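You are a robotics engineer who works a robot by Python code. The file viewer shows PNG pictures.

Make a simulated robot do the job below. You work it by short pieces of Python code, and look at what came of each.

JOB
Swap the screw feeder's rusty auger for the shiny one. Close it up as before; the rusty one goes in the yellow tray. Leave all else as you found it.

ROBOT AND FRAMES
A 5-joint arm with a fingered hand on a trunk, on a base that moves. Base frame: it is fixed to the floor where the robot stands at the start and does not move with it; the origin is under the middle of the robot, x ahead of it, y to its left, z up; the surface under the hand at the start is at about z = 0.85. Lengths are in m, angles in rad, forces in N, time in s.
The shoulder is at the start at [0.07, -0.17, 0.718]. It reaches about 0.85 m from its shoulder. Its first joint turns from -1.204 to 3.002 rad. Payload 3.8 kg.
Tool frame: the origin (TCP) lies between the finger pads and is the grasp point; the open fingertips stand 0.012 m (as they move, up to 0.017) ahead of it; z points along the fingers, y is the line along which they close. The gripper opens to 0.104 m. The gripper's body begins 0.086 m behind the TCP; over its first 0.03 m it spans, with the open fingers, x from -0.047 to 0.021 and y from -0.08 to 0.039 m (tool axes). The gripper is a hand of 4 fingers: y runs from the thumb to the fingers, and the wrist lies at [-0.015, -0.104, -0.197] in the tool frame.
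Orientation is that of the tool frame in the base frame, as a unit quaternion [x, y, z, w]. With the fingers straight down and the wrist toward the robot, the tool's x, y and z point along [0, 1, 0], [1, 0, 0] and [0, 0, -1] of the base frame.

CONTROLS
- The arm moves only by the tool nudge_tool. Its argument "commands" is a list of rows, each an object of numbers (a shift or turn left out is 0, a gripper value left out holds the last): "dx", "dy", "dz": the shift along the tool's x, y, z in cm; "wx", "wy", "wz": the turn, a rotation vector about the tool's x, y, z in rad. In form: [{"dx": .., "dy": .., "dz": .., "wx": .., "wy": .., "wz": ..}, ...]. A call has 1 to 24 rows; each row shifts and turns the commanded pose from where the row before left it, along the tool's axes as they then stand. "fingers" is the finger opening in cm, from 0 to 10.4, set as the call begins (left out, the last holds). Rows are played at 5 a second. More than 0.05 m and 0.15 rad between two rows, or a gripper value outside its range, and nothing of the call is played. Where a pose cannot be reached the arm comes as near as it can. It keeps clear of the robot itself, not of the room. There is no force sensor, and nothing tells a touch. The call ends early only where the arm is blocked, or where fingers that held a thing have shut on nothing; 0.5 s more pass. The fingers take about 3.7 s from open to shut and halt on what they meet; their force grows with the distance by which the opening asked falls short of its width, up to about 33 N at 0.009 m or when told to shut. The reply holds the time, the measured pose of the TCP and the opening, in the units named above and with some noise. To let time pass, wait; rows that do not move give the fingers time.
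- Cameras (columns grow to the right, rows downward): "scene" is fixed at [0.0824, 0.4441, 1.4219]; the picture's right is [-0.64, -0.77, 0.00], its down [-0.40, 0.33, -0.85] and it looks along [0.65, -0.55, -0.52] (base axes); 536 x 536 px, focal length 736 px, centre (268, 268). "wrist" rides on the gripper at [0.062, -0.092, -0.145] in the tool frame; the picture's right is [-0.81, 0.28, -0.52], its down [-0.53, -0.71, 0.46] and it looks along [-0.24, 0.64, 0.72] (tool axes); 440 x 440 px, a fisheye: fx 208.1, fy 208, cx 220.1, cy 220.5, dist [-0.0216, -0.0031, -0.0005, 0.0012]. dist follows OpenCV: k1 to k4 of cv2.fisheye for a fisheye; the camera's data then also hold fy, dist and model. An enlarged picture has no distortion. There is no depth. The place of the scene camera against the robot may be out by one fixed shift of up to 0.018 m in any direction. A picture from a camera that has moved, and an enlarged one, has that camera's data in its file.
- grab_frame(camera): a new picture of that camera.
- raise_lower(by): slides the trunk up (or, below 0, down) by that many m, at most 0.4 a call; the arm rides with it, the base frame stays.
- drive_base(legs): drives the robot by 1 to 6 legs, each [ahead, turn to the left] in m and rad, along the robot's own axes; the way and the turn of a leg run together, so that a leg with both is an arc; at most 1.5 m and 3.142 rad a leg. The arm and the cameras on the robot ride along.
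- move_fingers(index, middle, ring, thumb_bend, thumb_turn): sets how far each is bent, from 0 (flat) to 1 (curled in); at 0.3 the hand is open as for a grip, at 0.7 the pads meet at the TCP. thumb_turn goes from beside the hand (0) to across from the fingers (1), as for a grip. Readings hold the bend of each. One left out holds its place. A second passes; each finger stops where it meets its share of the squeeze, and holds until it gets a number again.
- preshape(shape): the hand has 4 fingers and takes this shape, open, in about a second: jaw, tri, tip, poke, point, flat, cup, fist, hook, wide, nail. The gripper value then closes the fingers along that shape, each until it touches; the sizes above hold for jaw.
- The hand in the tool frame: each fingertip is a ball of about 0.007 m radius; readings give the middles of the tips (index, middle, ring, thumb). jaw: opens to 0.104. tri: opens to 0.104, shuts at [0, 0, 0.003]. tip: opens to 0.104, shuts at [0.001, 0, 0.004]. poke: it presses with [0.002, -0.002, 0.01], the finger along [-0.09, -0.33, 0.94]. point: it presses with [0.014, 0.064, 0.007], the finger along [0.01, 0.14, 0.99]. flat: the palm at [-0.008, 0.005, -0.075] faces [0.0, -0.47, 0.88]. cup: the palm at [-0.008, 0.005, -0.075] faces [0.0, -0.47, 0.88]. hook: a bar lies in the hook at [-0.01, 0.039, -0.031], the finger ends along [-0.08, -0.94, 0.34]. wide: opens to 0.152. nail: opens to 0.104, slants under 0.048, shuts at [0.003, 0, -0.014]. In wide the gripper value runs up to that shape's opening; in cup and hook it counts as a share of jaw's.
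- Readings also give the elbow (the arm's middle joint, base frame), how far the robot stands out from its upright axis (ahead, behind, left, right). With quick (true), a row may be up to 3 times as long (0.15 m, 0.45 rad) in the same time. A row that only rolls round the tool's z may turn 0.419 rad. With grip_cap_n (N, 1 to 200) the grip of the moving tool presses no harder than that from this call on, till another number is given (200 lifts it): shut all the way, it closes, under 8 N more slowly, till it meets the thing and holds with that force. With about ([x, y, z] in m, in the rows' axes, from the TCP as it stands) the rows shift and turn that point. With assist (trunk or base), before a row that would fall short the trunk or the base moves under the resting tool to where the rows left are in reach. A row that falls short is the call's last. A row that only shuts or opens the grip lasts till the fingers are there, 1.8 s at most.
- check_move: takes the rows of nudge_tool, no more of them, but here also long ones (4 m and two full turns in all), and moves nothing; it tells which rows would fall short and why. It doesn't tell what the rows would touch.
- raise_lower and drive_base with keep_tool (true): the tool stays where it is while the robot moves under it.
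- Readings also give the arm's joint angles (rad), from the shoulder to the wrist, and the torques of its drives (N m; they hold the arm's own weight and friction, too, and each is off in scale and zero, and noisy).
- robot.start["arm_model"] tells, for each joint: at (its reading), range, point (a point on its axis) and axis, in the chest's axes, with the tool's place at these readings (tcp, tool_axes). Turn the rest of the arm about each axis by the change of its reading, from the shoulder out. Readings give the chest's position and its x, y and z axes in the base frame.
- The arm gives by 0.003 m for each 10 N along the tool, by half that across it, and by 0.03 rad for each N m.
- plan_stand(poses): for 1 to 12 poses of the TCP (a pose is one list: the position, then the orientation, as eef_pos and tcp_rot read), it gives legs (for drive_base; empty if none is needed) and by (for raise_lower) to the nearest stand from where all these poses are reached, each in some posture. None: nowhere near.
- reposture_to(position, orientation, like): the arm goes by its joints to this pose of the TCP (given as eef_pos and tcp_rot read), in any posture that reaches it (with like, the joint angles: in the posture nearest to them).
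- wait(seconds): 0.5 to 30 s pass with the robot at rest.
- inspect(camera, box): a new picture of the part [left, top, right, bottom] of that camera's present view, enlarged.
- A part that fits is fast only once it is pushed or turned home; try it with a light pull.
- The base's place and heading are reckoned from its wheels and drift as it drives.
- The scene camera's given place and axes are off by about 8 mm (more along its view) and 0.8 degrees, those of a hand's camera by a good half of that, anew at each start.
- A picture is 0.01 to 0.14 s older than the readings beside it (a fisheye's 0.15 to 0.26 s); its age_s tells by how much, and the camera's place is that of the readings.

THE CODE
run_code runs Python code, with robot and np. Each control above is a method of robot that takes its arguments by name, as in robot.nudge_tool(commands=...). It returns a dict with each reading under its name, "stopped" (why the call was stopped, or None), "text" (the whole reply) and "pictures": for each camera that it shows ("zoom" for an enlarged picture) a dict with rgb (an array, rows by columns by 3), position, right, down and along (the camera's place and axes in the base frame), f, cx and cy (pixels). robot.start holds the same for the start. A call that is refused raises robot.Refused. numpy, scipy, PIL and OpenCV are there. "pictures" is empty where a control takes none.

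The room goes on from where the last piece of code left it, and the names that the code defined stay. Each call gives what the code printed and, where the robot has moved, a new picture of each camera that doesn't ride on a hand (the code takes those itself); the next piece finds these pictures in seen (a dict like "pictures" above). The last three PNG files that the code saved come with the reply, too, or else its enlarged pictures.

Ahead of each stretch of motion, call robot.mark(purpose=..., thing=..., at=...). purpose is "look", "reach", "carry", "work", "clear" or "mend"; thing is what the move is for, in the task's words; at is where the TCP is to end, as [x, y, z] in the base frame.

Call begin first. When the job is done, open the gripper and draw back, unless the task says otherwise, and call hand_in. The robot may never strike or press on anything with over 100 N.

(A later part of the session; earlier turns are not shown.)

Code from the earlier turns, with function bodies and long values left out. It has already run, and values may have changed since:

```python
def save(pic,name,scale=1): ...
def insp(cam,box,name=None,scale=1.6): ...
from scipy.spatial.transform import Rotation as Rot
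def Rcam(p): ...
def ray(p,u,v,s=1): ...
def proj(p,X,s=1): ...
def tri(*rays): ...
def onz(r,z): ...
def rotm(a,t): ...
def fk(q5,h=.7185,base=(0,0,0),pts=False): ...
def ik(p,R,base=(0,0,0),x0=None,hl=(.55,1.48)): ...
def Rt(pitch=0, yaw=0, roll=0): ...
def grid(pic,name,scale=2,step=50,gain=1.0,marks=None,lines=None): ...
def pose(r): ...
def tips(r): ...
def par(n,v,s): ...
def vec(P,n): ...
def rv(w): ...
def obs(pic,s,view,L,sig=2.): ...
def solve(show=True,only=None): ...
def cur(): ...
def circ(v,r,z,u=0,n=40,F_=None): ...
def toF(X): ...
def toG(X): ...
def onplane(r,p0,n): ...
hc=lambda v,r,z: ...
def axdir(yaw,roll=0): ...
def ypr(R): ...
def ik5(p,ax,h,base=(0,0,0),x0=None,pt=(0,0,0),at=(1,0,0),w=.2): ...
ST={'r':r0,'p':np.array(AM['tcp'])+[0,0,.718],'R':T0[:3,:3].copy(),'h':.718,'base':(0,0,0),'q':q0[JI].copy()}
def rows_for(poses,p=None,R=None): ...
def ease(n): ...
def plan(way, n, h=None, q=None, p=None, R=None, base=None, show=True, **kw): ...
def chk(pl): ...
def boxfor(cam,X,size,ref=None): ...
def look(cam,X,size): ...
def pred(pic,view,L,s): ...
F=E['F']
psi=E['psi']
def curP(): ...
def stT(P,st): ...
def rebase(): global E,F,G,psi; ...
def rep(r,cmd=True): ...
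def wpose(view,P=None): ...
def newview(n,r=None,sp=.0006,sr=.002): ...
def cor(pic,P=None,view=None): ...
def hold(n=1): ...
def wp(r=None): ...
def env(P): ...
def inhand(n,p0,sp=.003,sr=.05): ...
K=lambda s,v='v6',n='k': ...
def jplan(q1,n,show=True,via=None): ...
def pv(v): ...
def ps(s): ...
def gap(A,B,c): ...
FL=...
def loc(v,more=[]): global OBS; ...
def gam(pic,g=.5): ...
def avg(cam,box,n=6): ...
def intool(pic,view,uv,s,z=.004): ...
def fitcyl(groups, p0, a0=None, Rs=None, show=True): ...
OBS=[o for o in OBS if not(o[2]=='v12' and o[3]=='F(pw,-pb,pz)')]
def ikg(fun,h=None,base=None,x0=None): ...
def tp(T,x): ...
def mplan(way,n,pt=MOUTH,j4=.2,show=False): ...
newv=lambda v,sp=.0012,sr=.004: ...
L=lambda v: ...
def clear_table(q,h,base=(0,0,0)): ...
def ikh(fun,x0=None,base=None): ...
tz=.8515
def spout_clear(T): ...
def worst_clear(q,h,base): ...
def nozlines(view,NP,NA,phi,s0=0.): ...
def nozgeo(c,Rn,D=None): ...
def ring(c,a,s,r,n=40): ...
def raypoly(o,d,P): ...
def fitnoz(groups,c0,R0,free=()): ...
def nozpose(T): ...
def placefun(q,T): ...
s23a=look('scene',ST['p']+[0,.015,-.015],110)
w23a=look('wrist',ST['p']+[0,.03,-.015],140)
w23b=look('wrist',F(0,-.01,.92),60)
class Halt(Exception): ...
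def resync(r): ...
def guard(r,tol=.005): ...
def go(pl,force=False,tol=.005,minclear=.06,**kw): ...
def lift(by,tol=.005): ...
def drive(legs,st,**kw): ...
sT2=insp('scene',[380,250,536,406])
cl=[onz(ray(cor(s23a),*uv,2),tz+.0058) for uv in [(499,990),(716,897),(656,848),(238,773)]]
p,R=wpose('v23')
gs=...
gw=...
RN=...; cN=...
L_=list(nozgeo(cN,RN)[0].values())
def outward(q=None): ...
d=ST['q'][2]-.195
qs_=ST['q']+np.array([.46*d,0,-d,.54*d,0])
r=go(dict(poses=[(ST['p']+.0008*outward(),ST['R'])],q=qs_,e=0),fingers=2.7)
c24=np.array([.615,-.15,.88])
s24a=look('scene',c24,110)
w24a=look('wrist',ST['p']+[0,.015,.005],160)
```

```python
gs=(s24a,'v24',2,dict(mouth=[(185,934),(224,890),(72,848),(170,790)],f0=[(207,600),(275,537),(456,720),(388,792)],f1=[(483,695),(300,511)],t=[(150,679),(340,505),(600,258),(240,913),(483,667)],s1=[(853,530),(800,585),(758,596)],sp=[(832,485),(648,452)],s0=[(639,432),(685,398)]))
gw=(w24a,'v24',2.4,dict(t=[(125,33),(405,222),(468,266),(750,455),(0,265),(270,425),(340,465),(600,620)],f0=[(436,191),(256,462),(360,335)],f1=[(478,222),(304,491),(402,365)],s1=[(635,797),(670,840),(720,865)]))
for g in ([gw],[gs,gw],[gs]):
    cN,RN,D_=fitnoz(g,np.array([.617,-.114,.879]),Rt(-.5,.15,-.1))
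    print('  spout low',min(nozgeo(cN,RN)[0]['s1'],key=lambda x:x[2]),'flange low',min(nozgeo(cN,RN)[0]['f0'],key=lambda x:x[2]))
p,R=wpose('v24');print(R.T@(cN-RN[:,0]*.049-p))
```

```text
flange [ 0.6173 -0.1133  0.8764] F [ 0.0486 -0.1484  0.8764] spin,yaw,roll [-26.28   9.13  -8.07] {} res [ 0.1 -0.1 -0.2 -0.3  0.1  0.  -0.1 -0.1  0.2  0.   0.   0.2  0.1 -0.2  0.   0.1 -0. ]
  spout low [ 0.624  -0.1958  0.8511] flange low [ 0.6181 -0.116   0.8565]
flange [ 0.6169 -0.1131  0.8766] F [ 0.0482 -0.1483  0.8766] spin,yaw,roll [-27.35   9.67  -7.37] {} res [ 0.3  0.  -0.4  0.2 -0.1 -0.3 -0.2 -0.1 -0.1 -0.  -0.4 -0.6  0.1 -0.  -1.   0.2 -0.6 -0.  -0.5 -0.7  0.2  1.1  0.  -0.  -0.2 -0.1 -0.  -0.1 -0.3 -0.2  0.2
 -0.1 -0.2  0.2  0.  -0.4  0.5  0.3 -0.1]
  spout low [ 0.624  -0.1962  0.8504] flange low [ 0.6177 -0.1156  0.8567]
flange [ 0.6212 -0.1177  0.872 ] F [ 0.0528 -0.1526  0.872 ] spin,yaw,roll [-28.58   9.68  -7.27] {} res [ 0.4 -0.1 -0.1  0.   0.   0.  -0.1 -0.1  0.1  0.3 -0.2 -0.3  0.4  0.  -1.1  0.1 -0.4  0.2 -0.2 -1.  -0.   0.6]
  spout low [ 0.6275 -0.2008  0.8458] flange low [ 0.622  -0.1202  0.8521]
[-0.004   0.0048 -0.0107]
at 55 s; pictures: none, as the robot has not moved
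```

```python
dirn=-np.array([np.cos(.165),np.sin(.165),0])
r=go(mplan([(ST['p']+dirn*.014+[0,0,.001],-8.7)],7,pt=[0,0,0],j4=.195,show=True),fingers=3.0);print(r['fingertips'])
newview('v25');newv('v25');s25a=look('scene',c24,110);grid(s25a,'a.png',2,gain=1.5)
w25a=look('wrist',ST['p']+[0,.015,.005],160);grid(w25a,'b.png',2.4,gain=1.4)
```

```text
[ 0.6236 -0.1641  0.8668] [ 4.3  8.8 -8.8] [ 2.1622 -0.0207  0.195  -1.6237 -0.2139] spout 0.028
  [ 0.6217 -0.1644  0.867 ] [ 3.9  8.9 -8.8] [ 2.1641 -0.0202  0.195  -1.6321 -0.2153] spout 0.026
  [ 0.6193 -0.1648  0.8672] [ 3.4  9.  -8.8] [ 2.1663 -0.0197  0.195  -1.6419 -0.217 ] spout 0.024
  [ 0.6169 -0.1652  0.8673] [ 3.   9.1 -8.8] [ 2.1686 -0.0191  0.195  -1.6523 -0.2188] spout 0.021
  [ 0.6145 -0.1656  0.8675] [ 2.5  9.2 -8.7] [ 2.1708 -0.0185  0.195  -1.6621 -0.2206] spout 0.019
  [ 0.6126 -0.1659  0.8676] [ 2.1  9.3 -8.7] [ 2.1726 -0.0181  0.195  -1.6703 -0.2221] spout 0.017
  [ 0.6112 -0.1661  0.8677] [ 1.9  9.4 -8.7] [ 2.1738 -0.0177  0.195  -1.676  -0.2232] spout 0.015
t 56.5 stop None | tcp [ 0.6127 -0.1663  0.8664] F [ 0.047  -0.2016  0.8664] pyr [ 2.02  8.92 -8.54] | err mm [ 1.5 -0.2 -1.3] deg [ 0.18 -0.11 -0.42]
   q [ 2.173 -0.019  0.192 -1.67  -0.216] chest [-0.0472, 0.0015, 0.6621] h 0.6623 gap 0.0308 tq [15.8   0.01  0.9   5.94 -0.06  0.36 -0.01]
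   elbow clear 0.068
[[0.0092, 0.0221, 0.0033], [-0.0087, 0.0222, 0.0029], [-0.0255, -0.0066, -0.0546], [0.0002, -0.0228, 0.003]]
at 57 s; pictures: scene, a.png, b.png
```

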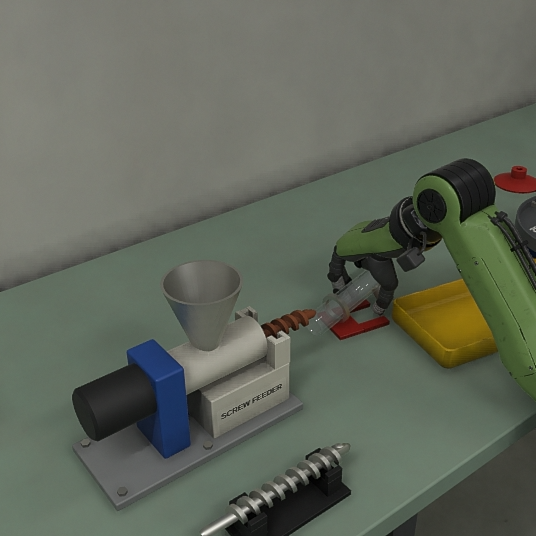

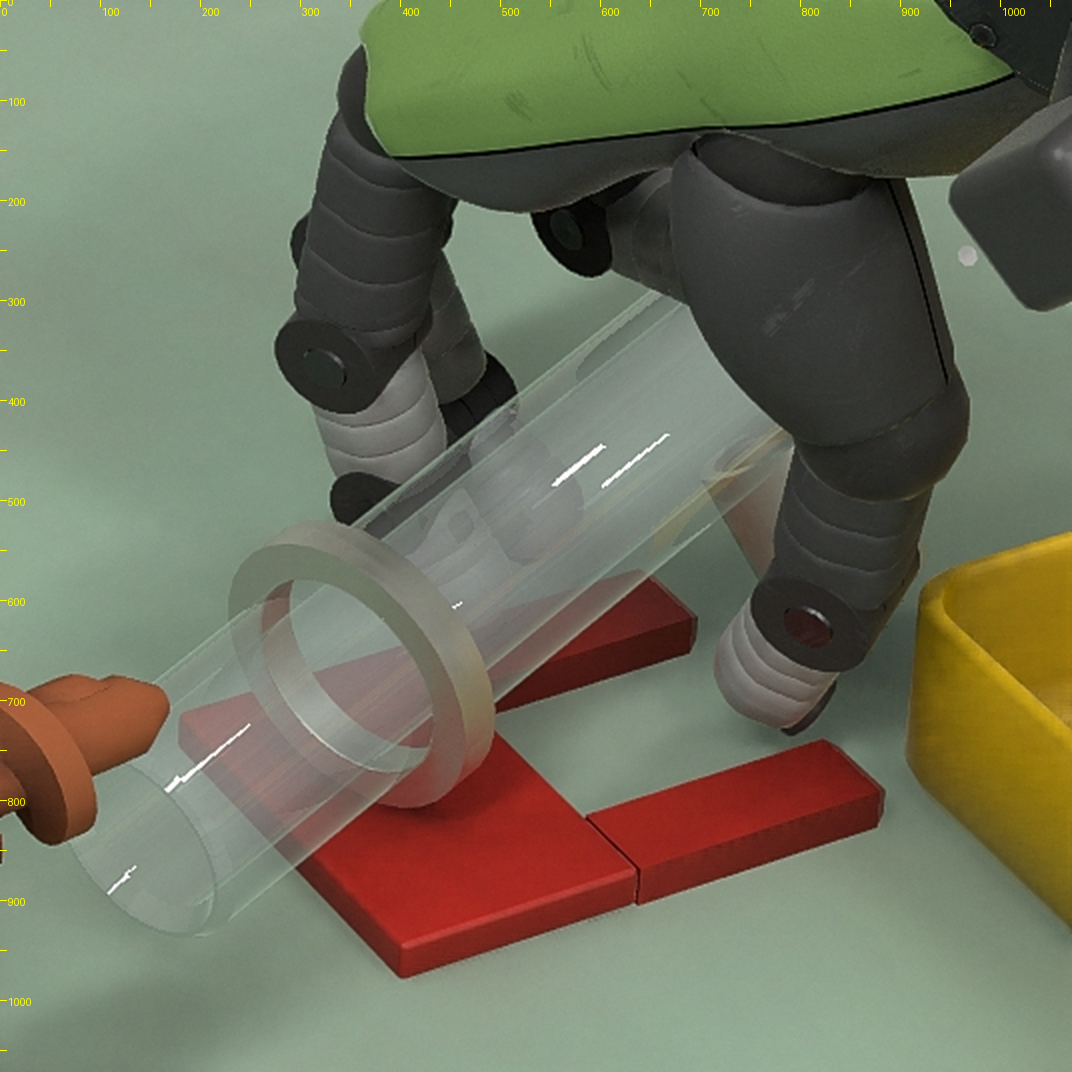

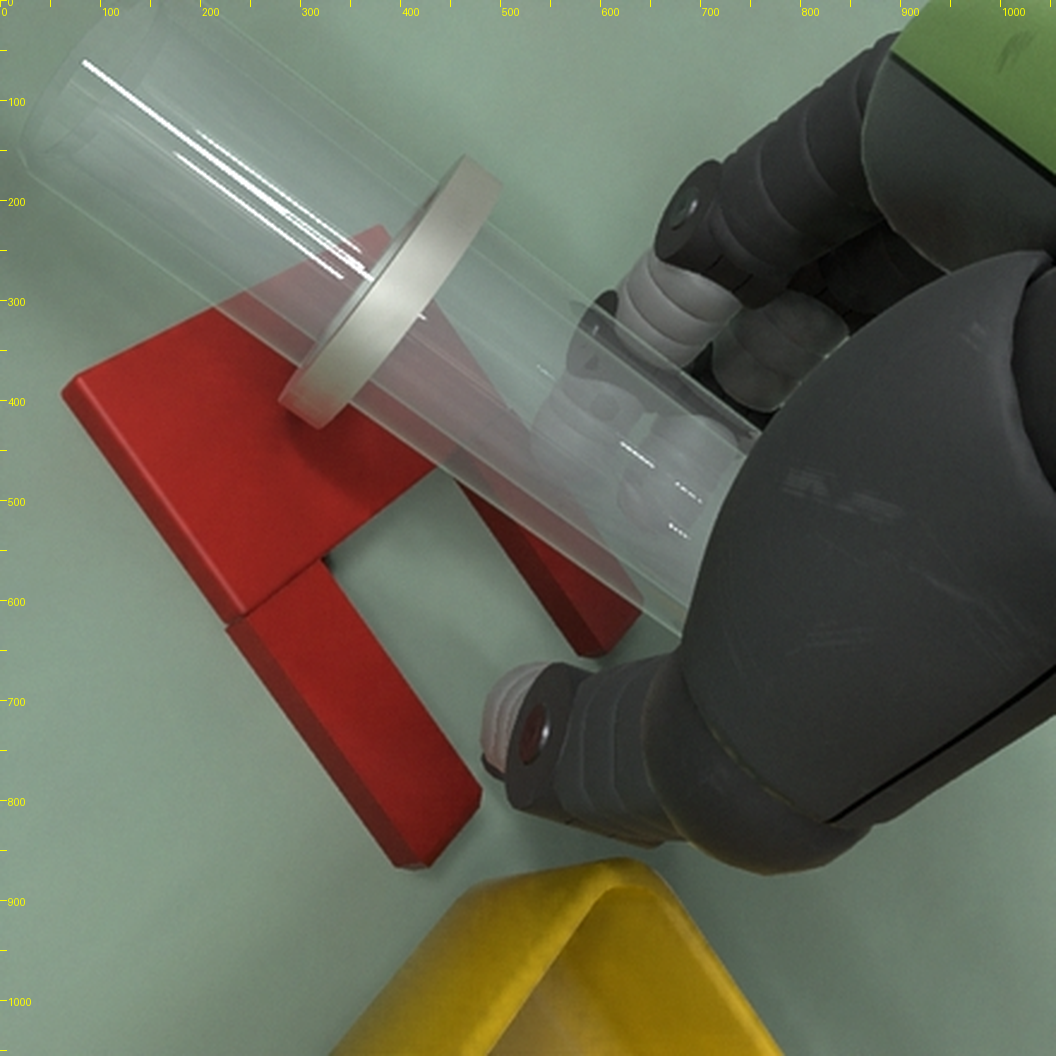

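```python
robot.mark(purpose='clear',thing='clear nozzle of the screw feeder',at=[.622,-.165,.93])
r=go(mplan([(ST['p']+[.002,0,.004],-8.5),(ST['p']+[.011,.001,.006],-8)],7,pt=[0,0,0],j4=.195),fingers=6.0);print(r['fingertips'])
newview('v26');newv('v26');s26a=look('scene',c24,110);grid(s26a,'a.png',2,gain=1.5)
w26a=look('wrist',ST['p']+[0,.015,.0],160);grid(w26a,'b.png',2.4,gain=1.4)
```

```text
t 58.4 stop None | tcp [ 0.6226 -0.1665  0.8722] F [ 0.0569 -0.2013  0.8722] pyr [ 5.03  7.43 -7.81] | err mm [ 0.4 -1.4 -1.5] deg [ 0.16  0.2  -0.13]
   q [ 2.149 -0.017  0.241 -1.644 -0.188] chest [-0.0486, 0.0012, 0.6626] h 0.6623 gap 0.0601 tq [16.62 -0.15  0.87  6.02 -0.06  0.63  0.02]
   elbow clear 0.060
[[0.0087, 0.0373, 0.0043], [-0.0089, 0.0371, 0.0039], [-0.0255, -0.0066, -0.0546], [0.0002, -0.0377, 0.0031]]
at 58 s; pictures: scene, a.png, b.png
```

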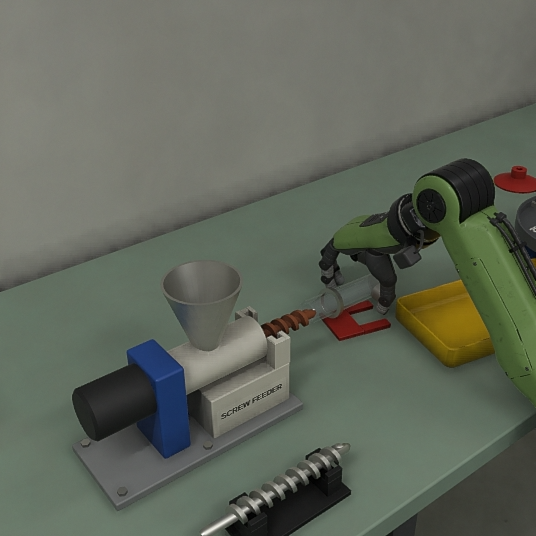

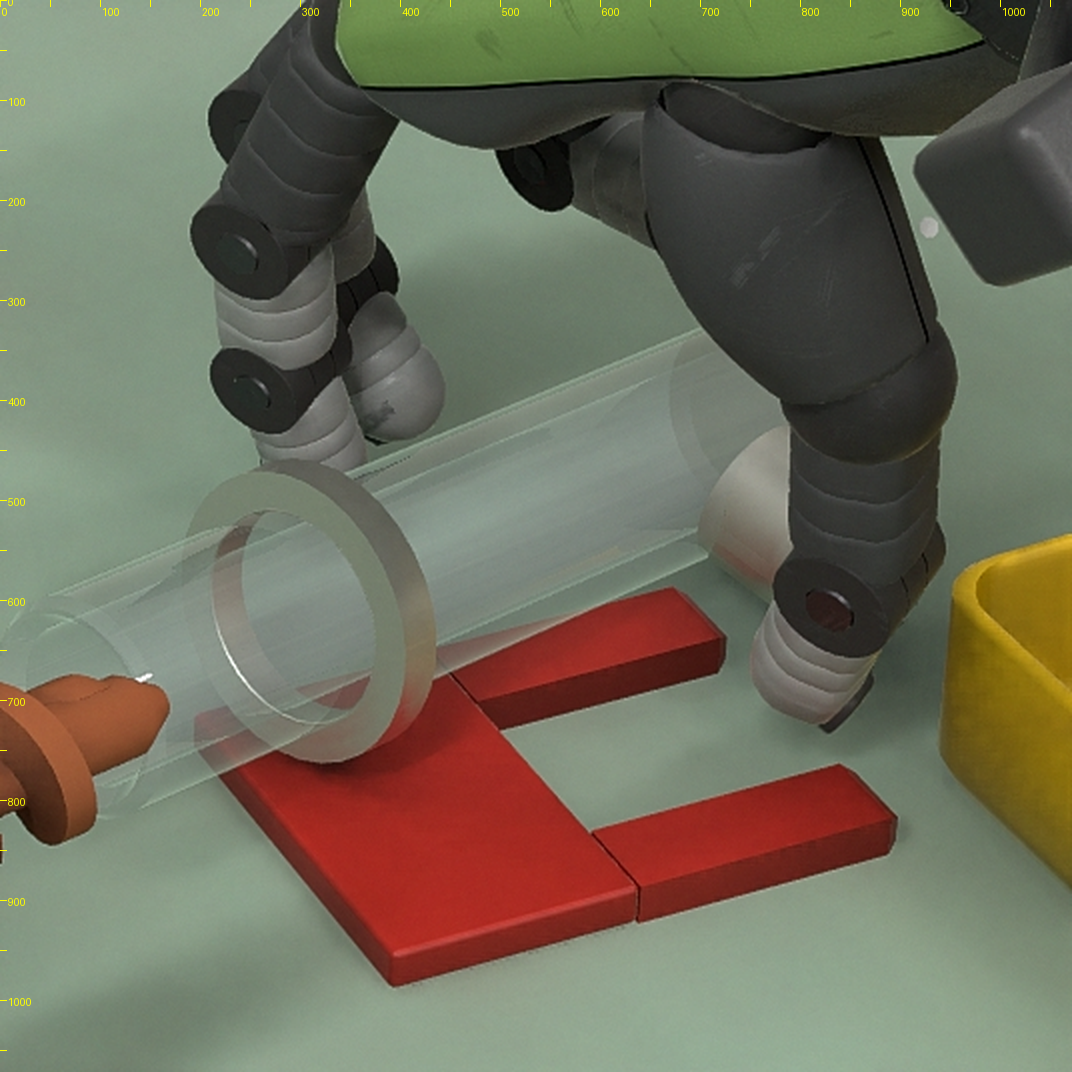

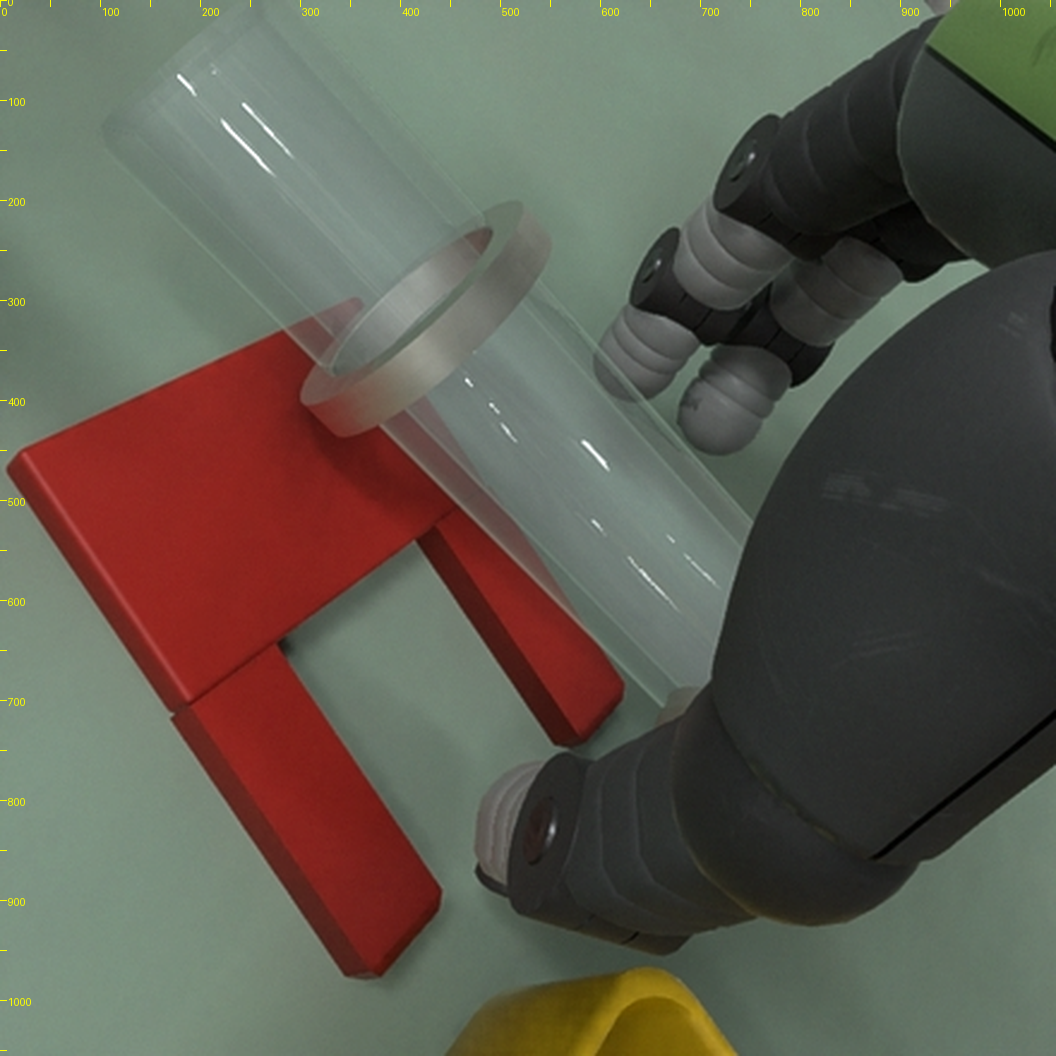

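```python
for h in [.725,.735,.745]:
    for v in [-.03,-.08,-.125]:
        q,e=ik5(F(0,v,.9345),axdir(psi,.01),h,ST['base']);print(h,v,q,round(e,4),np.degrees(ypr(fk(q,h,ST['base'])[:3,:3])).round(1))
```

```text
0.725 -0.03 [ 2.2886 -0.2875  0.0449 -1.6581  0.3185] 0.0 [ 1.8 -3.2  0.6]
0.725 -0.08 [ 2.2237 -0.2042  0.1749 -1.7943  0.236 ] 0.0 [-2.3 -3.2  0.6]
0.725 -0.125 [ 2.2004 -0.1308  0.2216 -1.8578  0.1629] 0.0 [-4.6 -3.2  0.6]
0.735 -0.03 [ 2.2499 -0.2869  0.094  -1.7037  0.3183] 0.0 [-0.2 -3.2  0.6]
0.735 -0.08 [ 2.1877 -0.2042  0.219  -1.8334  0.2363] 0.0 [-4.1 -3.2  0.6]
0.735 -0.125 [ 2.1633 -0.1308  0.2683 -1.8971  0.1632] 0.0 [-6.3 -3.2  0.6]
0.745 -0.03 [ 2.2131 -0.2866  0.1384 -1.7445  0.3184] 0.0 [-2.1 -3.2  0.6]
0.745 -0.08 [ 2.1535 -0.2043  0.2588 -1.8685  0.2367] 0.0 [-5.8 -3.2  0.6]
0.745 -0.125 [ 2.1283 -0.131   0.3105 -1.9322  0.1636] 0.0 [-8.  -3.2  0.6]
at 58 s; pictures: none, as the robot has not moved
```

```python
r=lift(.735-ST['h'])
robot.mark(purpose='reach',thing='rusty auger',at=F(0,-.03,.9345).tolist())
q1,e=ik5(F(0,-.032,.9348),axdir(psi,.012),ST['h'],ST['base']);qv,f_=ikg(lambda q,T:np.r_[T[:3,3]-F(.008,-.12,.936),.2*(ypr(T[:3,:3])[2]+.02),.002*(q[2]-.17)])
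r=go(jplan(q1,10,via=qv),fingers=4.2);print(r['fingertips'])
newview('v27');newv('v27')
w27a=look('wrist',F(0,-.022,.935),120);grid(w27a,'a.png',2.4,gain=1.4);pred(w27a,'v27',FL,2.4)
s27a=look('scene',F(0,-.03,.935),100);grid(s27a,'b.png',2,gain=1.4);pred(s27a,'v27',[f'TIP("v27",{i})' for i in(0,1,3)],2)
s27b=look('scene',c24,110);grid(s27b,'c.png',2,gain=1.5)
```

```text
t 59.8 stop None | tcp [ 0.6228 -0.1653  0.9447] F [ 0.0571 -0.2     0.9447] pyr [ 5.19  7.42 -7.82] | err mm [ 0.6 -0.2 -1.7] deg [ 0.17  0.04 -0.12]
   q [ 2.161 -0.017  0.218 -1.632 -0.188] chest [-0.0469, 0.0018, 0.735] h 0.735 gap 0.0601 tq [16.5  -0.69  1.28  5.67 -0.03  0.53 -0.02]
  [ 0.6144 -0.1543  0.944 ] [ 3.4  6.5 -6.5] [ 2.1769 -0.0324  0.1935 -1.6584 -0.1457] tab 0.125
  [ 0.6046 -0.1397  0.9413] [ 1.1  5.  -4.8] [ 2.1827 -0.0533  0.1907 -1.7034 -0.0857] tab 0.127
  [ 0.5944 -0.1222  0.939 ] [-1.1  3.1 -3.2] [ 2.1897 -0.0792  0.186  -1.7468 -0.018 ] tab 0.130
  [ 0.5853 -0.103   0.9372] [-2.9  1.2 -2. ] [ 2.1975 -0.109   0.1791 -1.7812  0.0514] tab 0.133
  [ 0.5783 -0.0827  0.936 ] [-4.1 -0.5 -1.1] [ 2.2059 -0.1414  0.17   -1.8014  0.1177] tab 0.136
  [ 0.5739 -0.062   0.9352] [-4.4 -1.9 -0.6] [ 2.2143 -0.1748  0.159  -1.8054  0.1772] tab 0.139
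  [ 0.5721 -0.0418  0.9347] [-3.9 -2.9 -0.1] [ 2.2224 -0.2077  0.1468 -1.7941  0.2274] tab 0.142
  [ 0.5722 -0.0229  0.9345] [-2.9 -3.3  0.2] [ 2.2298 -0.238   0.1343 -1.7714  0.2672] tab 0.145
  [ 0.5736 -0.0066  0.9346] [-1.6 -3.4  0.5] [ 2.236  -0.2638  0.1229 -1.7435  0.2965] tab 0.148
  [0.5753 0.0056 0.9348] [-0.5 -3.2  0.7] [ 2.2405 -0.2829  0.114  -1.7181  0.3156] tab 0.149
t 62.2 stop None | tcp [0.5768 0.0058 0.9345] F [ 0.0015 -0.0318  0.9345] pyr [-0.35 -3.44  0.8 ] | err mm [ 1.6  0.1 -0.3] deg [ 0.11 -0.12 -0.22]
   q [ 2.241 -0.284  0.108 -1.71   0.319] chest [-0.0467, 0.0018, 0.7349] h 0.735 gap 0.0394 tq [14.82  3.08  1.1   6.29 -0.04  0.42 -0.03]
   elbow clear 0.149
[[0.0094, 0.0282, 0.0041], [-0.0086, 0.028, 0.004], [-0.025, -0.008, -0.0561], [-0.0001, -0.0294, 0.0036]]
[('F(-pw,pb,pz)', 127, 631), ('F(-pw,-pb,pz)', 354, 751), ('F(pw,pb,pz)', 443, 33), ('F(pw,-pb,pz)', 603, 138), ('F(pi,-pb,pz)', 564, 234), ('F(-pi,-pb,pz)', 417, 596), ('F(-pi,pb,pz)', 208, 479), ('F(-pw,pb,bz)', 22, 731), ('F(-pw,-pb,bz)', 217, 829)]
[('TIP("v27",0)', 310, 472), ('TIP("v27",1)', 446, 413), ('TIP("v27",3)', 734, 704)]
at 62 s; pictures: scene, a.png, b.png, c.png
```

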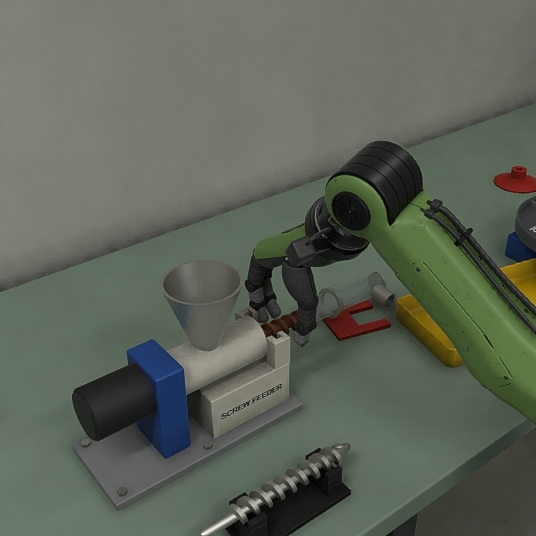

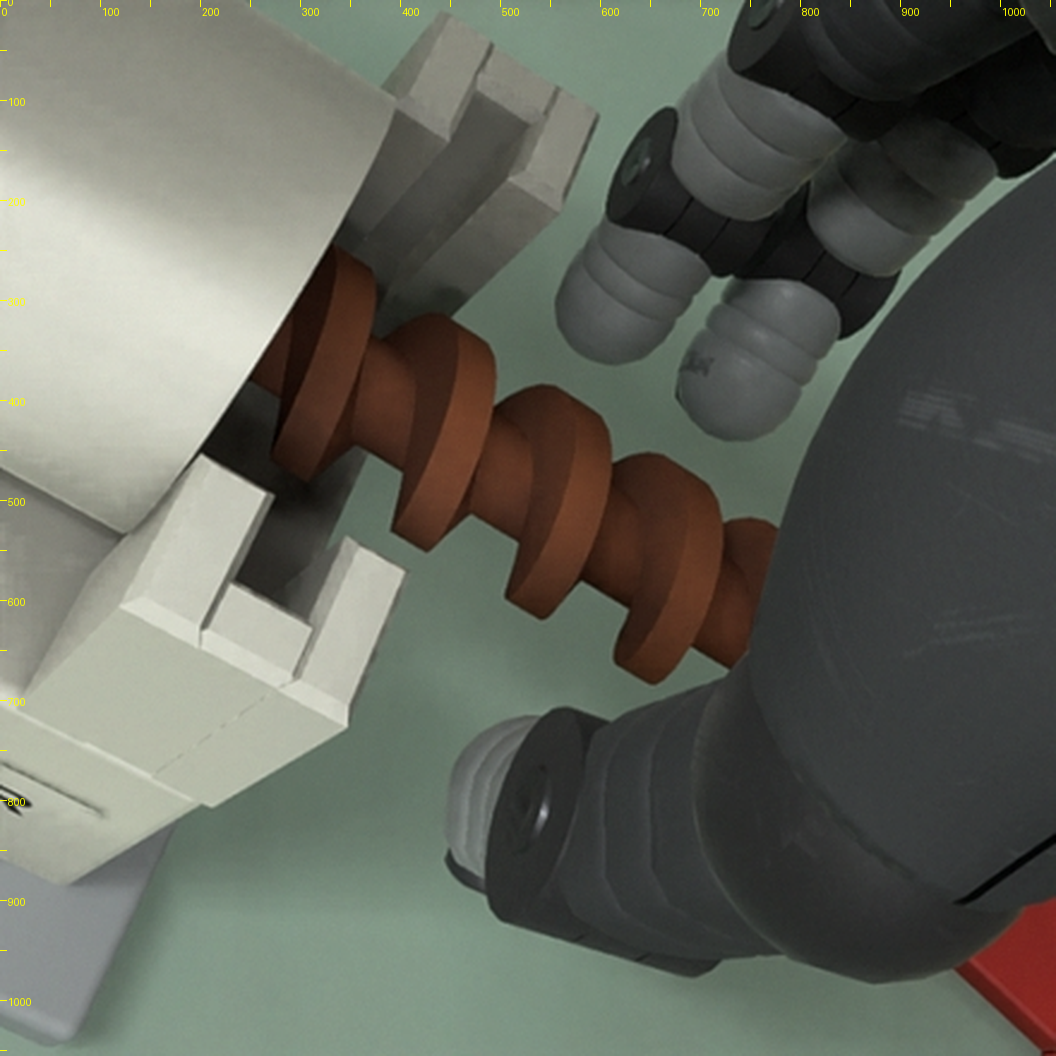

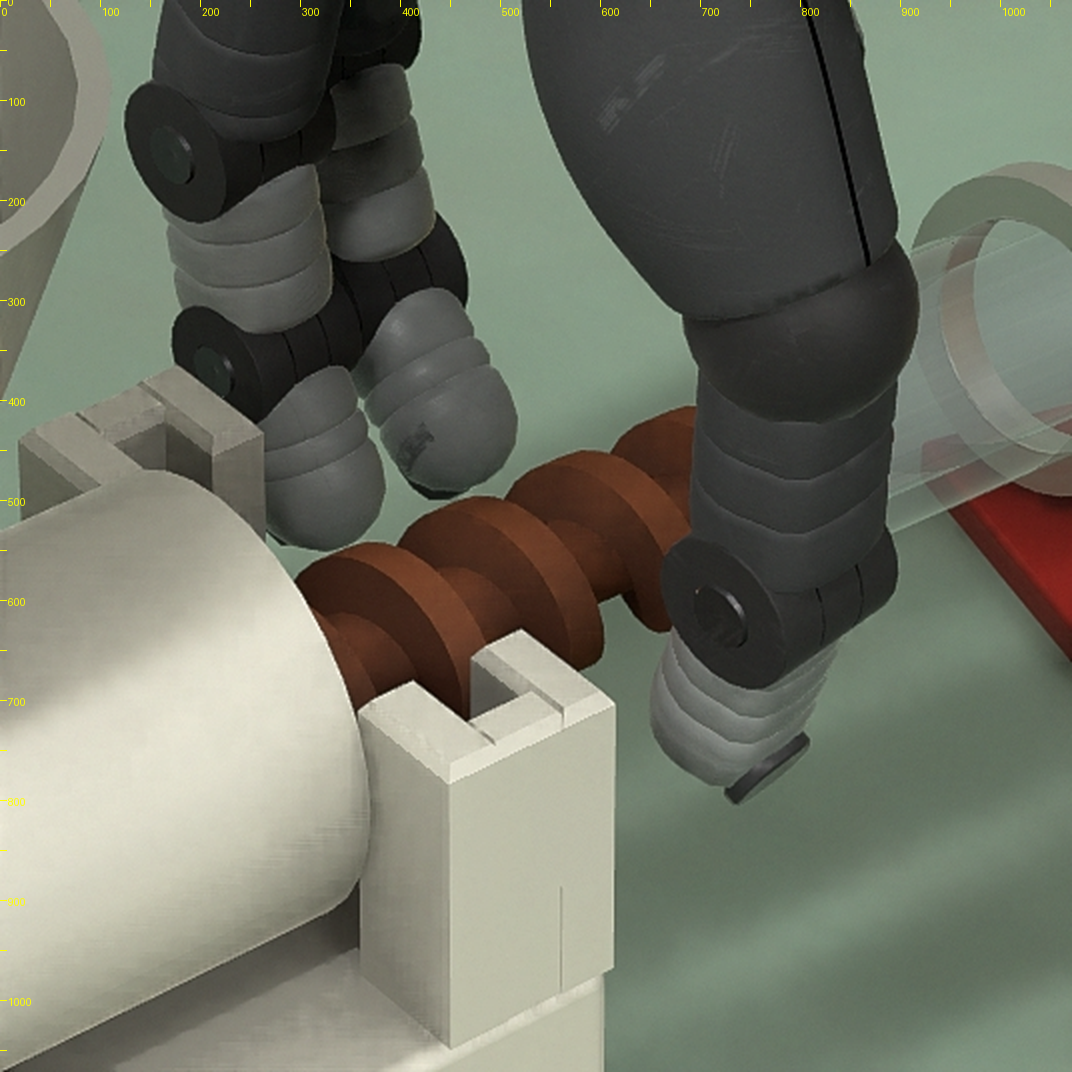

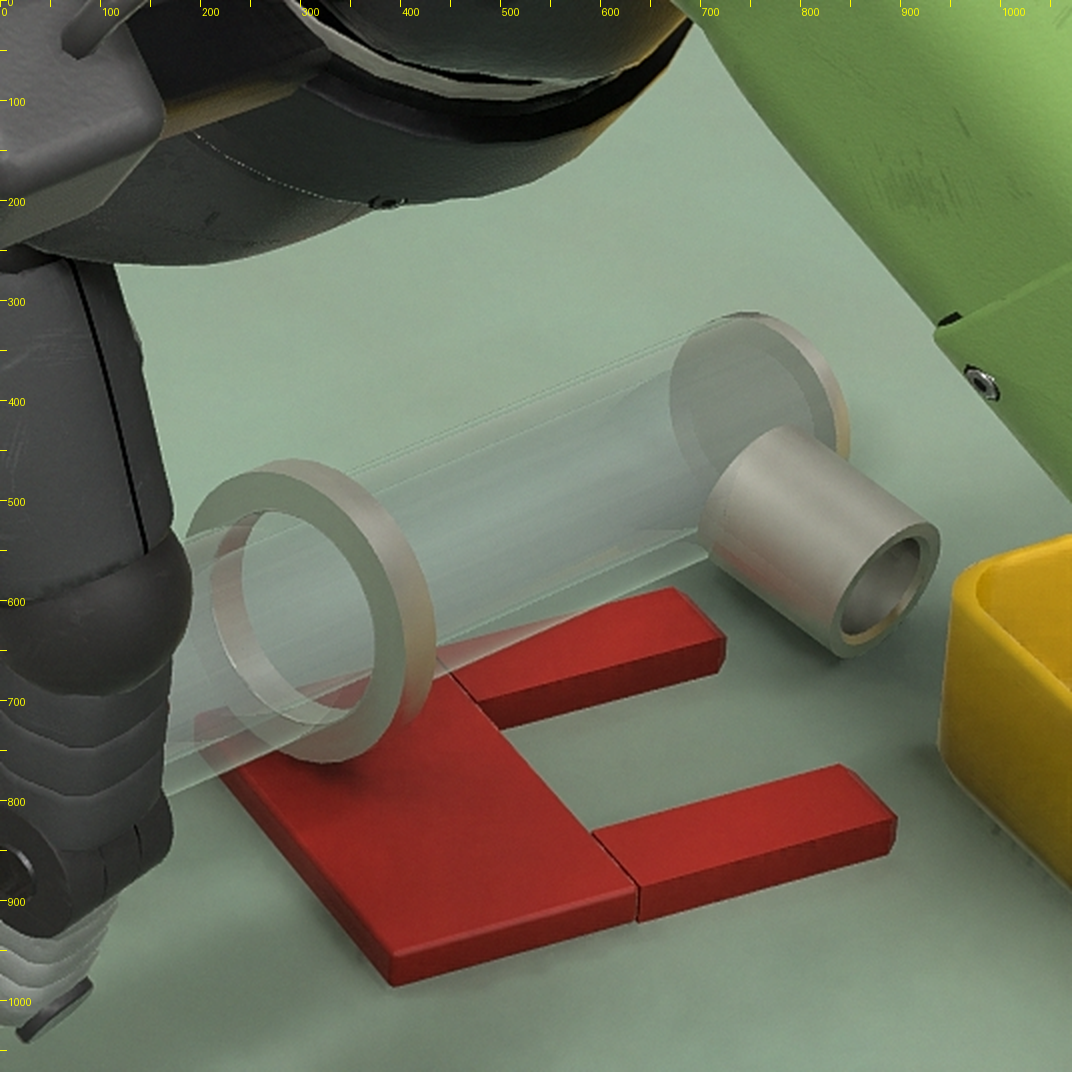

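```python
OBS=[o for o in OBS if o[2]!='v23']
obs(w27a,2.4,'v27',[('F(-pw,pb,pz)',119,606),('F(-pw,-pb,pz)',347,726),('F(pw,pb,pz)',440,9),('F(pw,-pb,pz)',600,115),('F(pi,-pb,pz)',559,212),('F(-pi,-pb,pz)',409,571),('F(-pi,pb,pz)',201,452),('F(-pw,pb,bz)',15,708),('F(-pw,-pb,bz)',212,808)],2.5)
obs(s27a,2,'v27',[('TIP("v27",0)',318,485),('TIP("v27",1)',452,426),('TIP("v27",3)',730,708)],5)
loc('v27');d=toF(wpose('v27')[0])
if abs(d[0])<.002 and abs(d[2]-.9345)<.002:
    r=go(hold(),fingers=0,grip_cap_n=24);print(r['fingertips'])
    newview('v28');newv('v28')
    w28a=look('wrist',F(0,-.022,.935),120);grid(w28a,'a.png',2.4,gain=1.4)
    wT2=look('wrist',[.48,-.28,.86],120);grid(wT2,'b.png',2.4,gain=1.3)
```

```text
b3x=-0.0019±0.0011; b3y=-0.0013±0.0019; b3t=-0.0002±0.0027
  res v27 TIP("v27",1) [11.7095 -2.0225]
  res v27 TIP("v27",3) [22.2328  6.2254]
rms 1.0637941304667384
true tcp F [ 0.0006 -0.0335  0.9329] [-0.4378 -3.3442  0.8442] cmd F [-0.0007 -0.0334  0.9348] [-0.4624 -3.1974  0.6875]
t 63.9 stop None | tcp [0.5757 0.0048 0.9348] F [ 0.0005 -0.0328  0.9348] pyr [-0.35 -3.42  0.96] | err mm [1.3 0.5 0. ] deg [ 0.27 -0.13 -0.22]
   q [ 2.239 -0.284  0.115 -1.716  0.319] chest [-0.0468, 0.0018, 0.7349] h 0.735 gap 0.0103 tq [14.81  3.74  1.18  6.51 -0.07  0.44 -0.07]
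   elbow clear 0.149
[[0.0066, 0.0129, 0.0047], [-0.0083, 0.0141, 0.0044], [-0.0252, -0.0069, -0.0596], [-0.0007, -0.0151, 0.0027]]
at 64 s; pictures: scene, a.png, b.png
```

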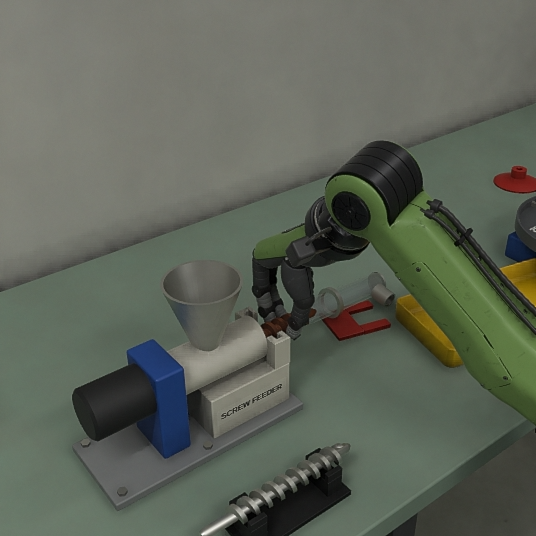

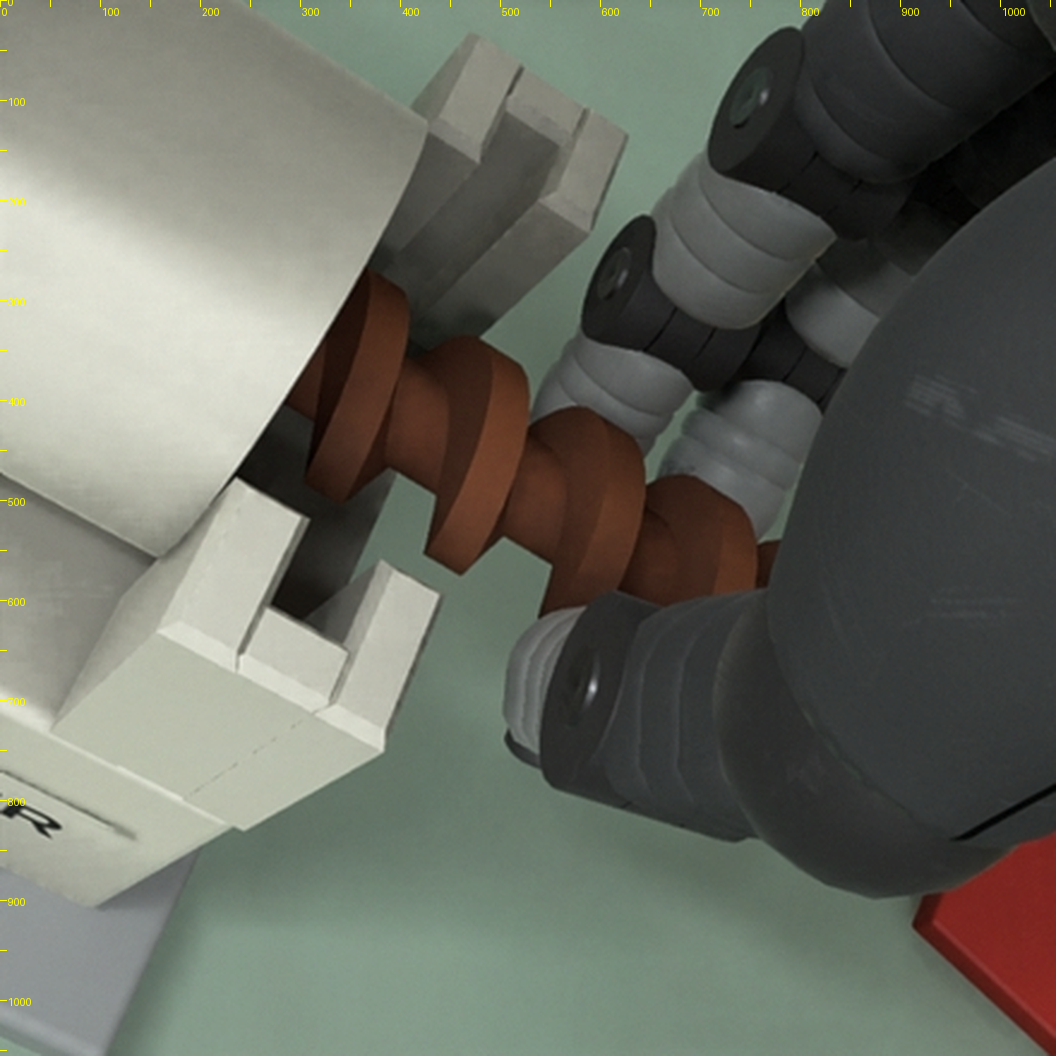

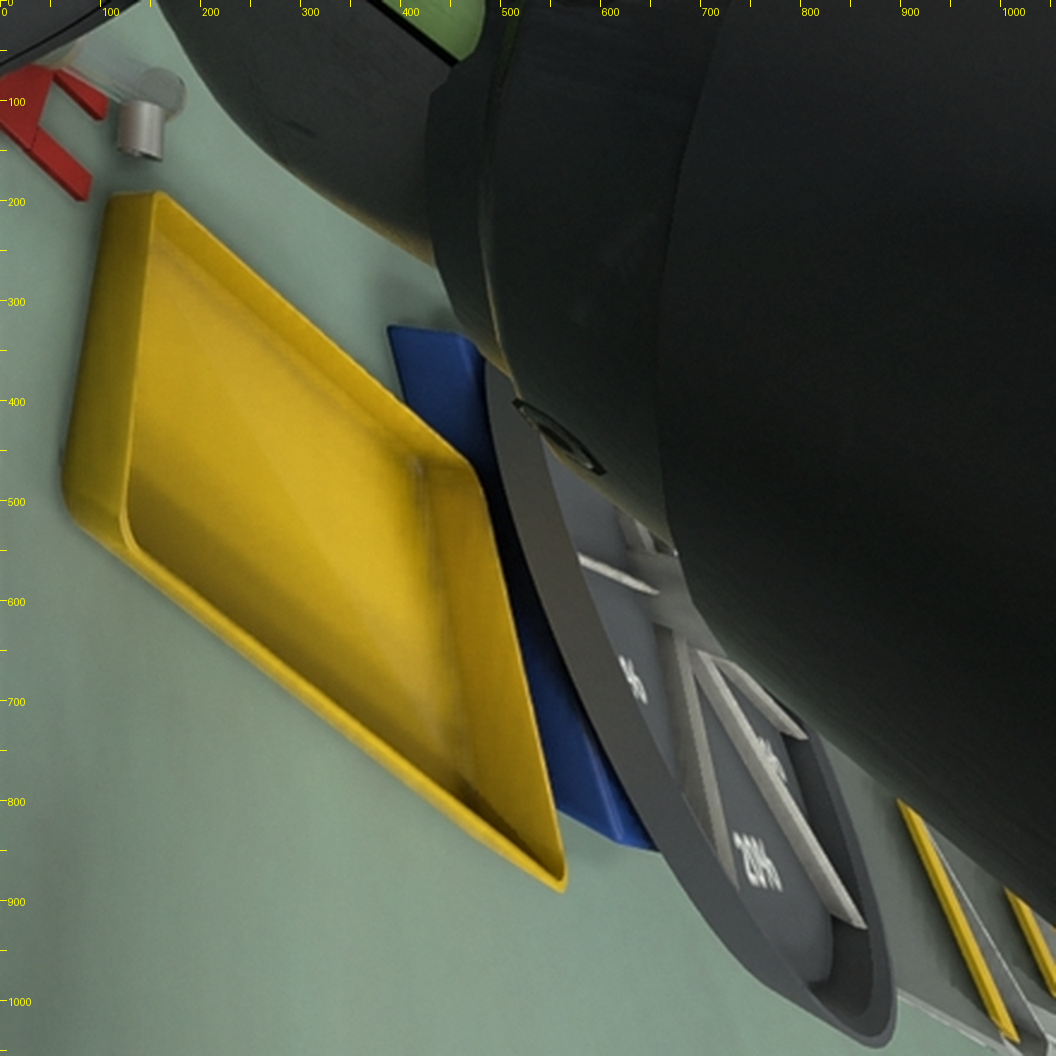

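```python
robot.mark(purpose='work',thing='rusty auger',at=F(0,-.155,.936).tolist())
pl=plan([(F(-.0007,-.05,.9345),psi,.012),(F(-.0007,-.125,.9355),psi,.008),(F(-.001,-.158,.936),psi+.005,.004)],14,show=False);print(pl['q'],pl['e'])
r=go(pl);print(r['fingertips'])
newview('v29');newv('v29')
s29a=look('scene',F(0,-.10,.935),170);grid(s29a,'a.png',2,gain=1.4)
w29a=avg('wrist',boxfor('wrist',F(0,-.005,.93),75));grid(gam(w29a,.6),'b.png',2.4);pred(w29a,'v29',FL,2.4)
wT2=look('wrist',[.48,-.28,.86],150);grid(wT2,'c.png',2.4,gain=1.3)
```

```text
[ 2.2125 -0.0805  0.1647 -1.8595  0.1056] 8.464299831194415e-08
t 67.1 stop None | tcp [ 0.5683 -0.1215  0.9344] F [ 0.0002 -0.1593  0.9344] pyr [-7.39 -3.21  0.52] | err mm [ 1.1 -1.4 -1.6] deg [ 0.3   0.07 -0.28]
   q [ 2.189 -0.08   0.215 -1.887  0.112] chest [-0.0467, 0.0017, 0.7349] h 0.735 gap 0.0105 tq [16.87  0.74  0.83  6.73 -0.09  0.51  0.02]
   elbow clear 0.130
[[0.0066, 0.0129, 0.0047], [-0.0091, 0.0136, 0.002], [-0.0253, -0.0043, -0.0663], [0.0, -0.0149, 0.0027]]
[('F(-pw,pb,pz)', 102, 643), ('F(-pw,-pb,pz)', 364, 783), ('F(pw,pb,pz)', 776, 296), ('F(pw,-pb,pz)', 944, 410), ('F(pi,-pb,pz)', 855, 467), ('F(-pi,-pb,pz)', 513, 687), ('F(-pi,pb,pz)', 276, 553), ('F(-pw,pb,bz)', 307, 839), ('F(-pw,-pb,bz)', 509, 944)]
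at 67 s; pictures: scene, a.png, b.png, c.png
```

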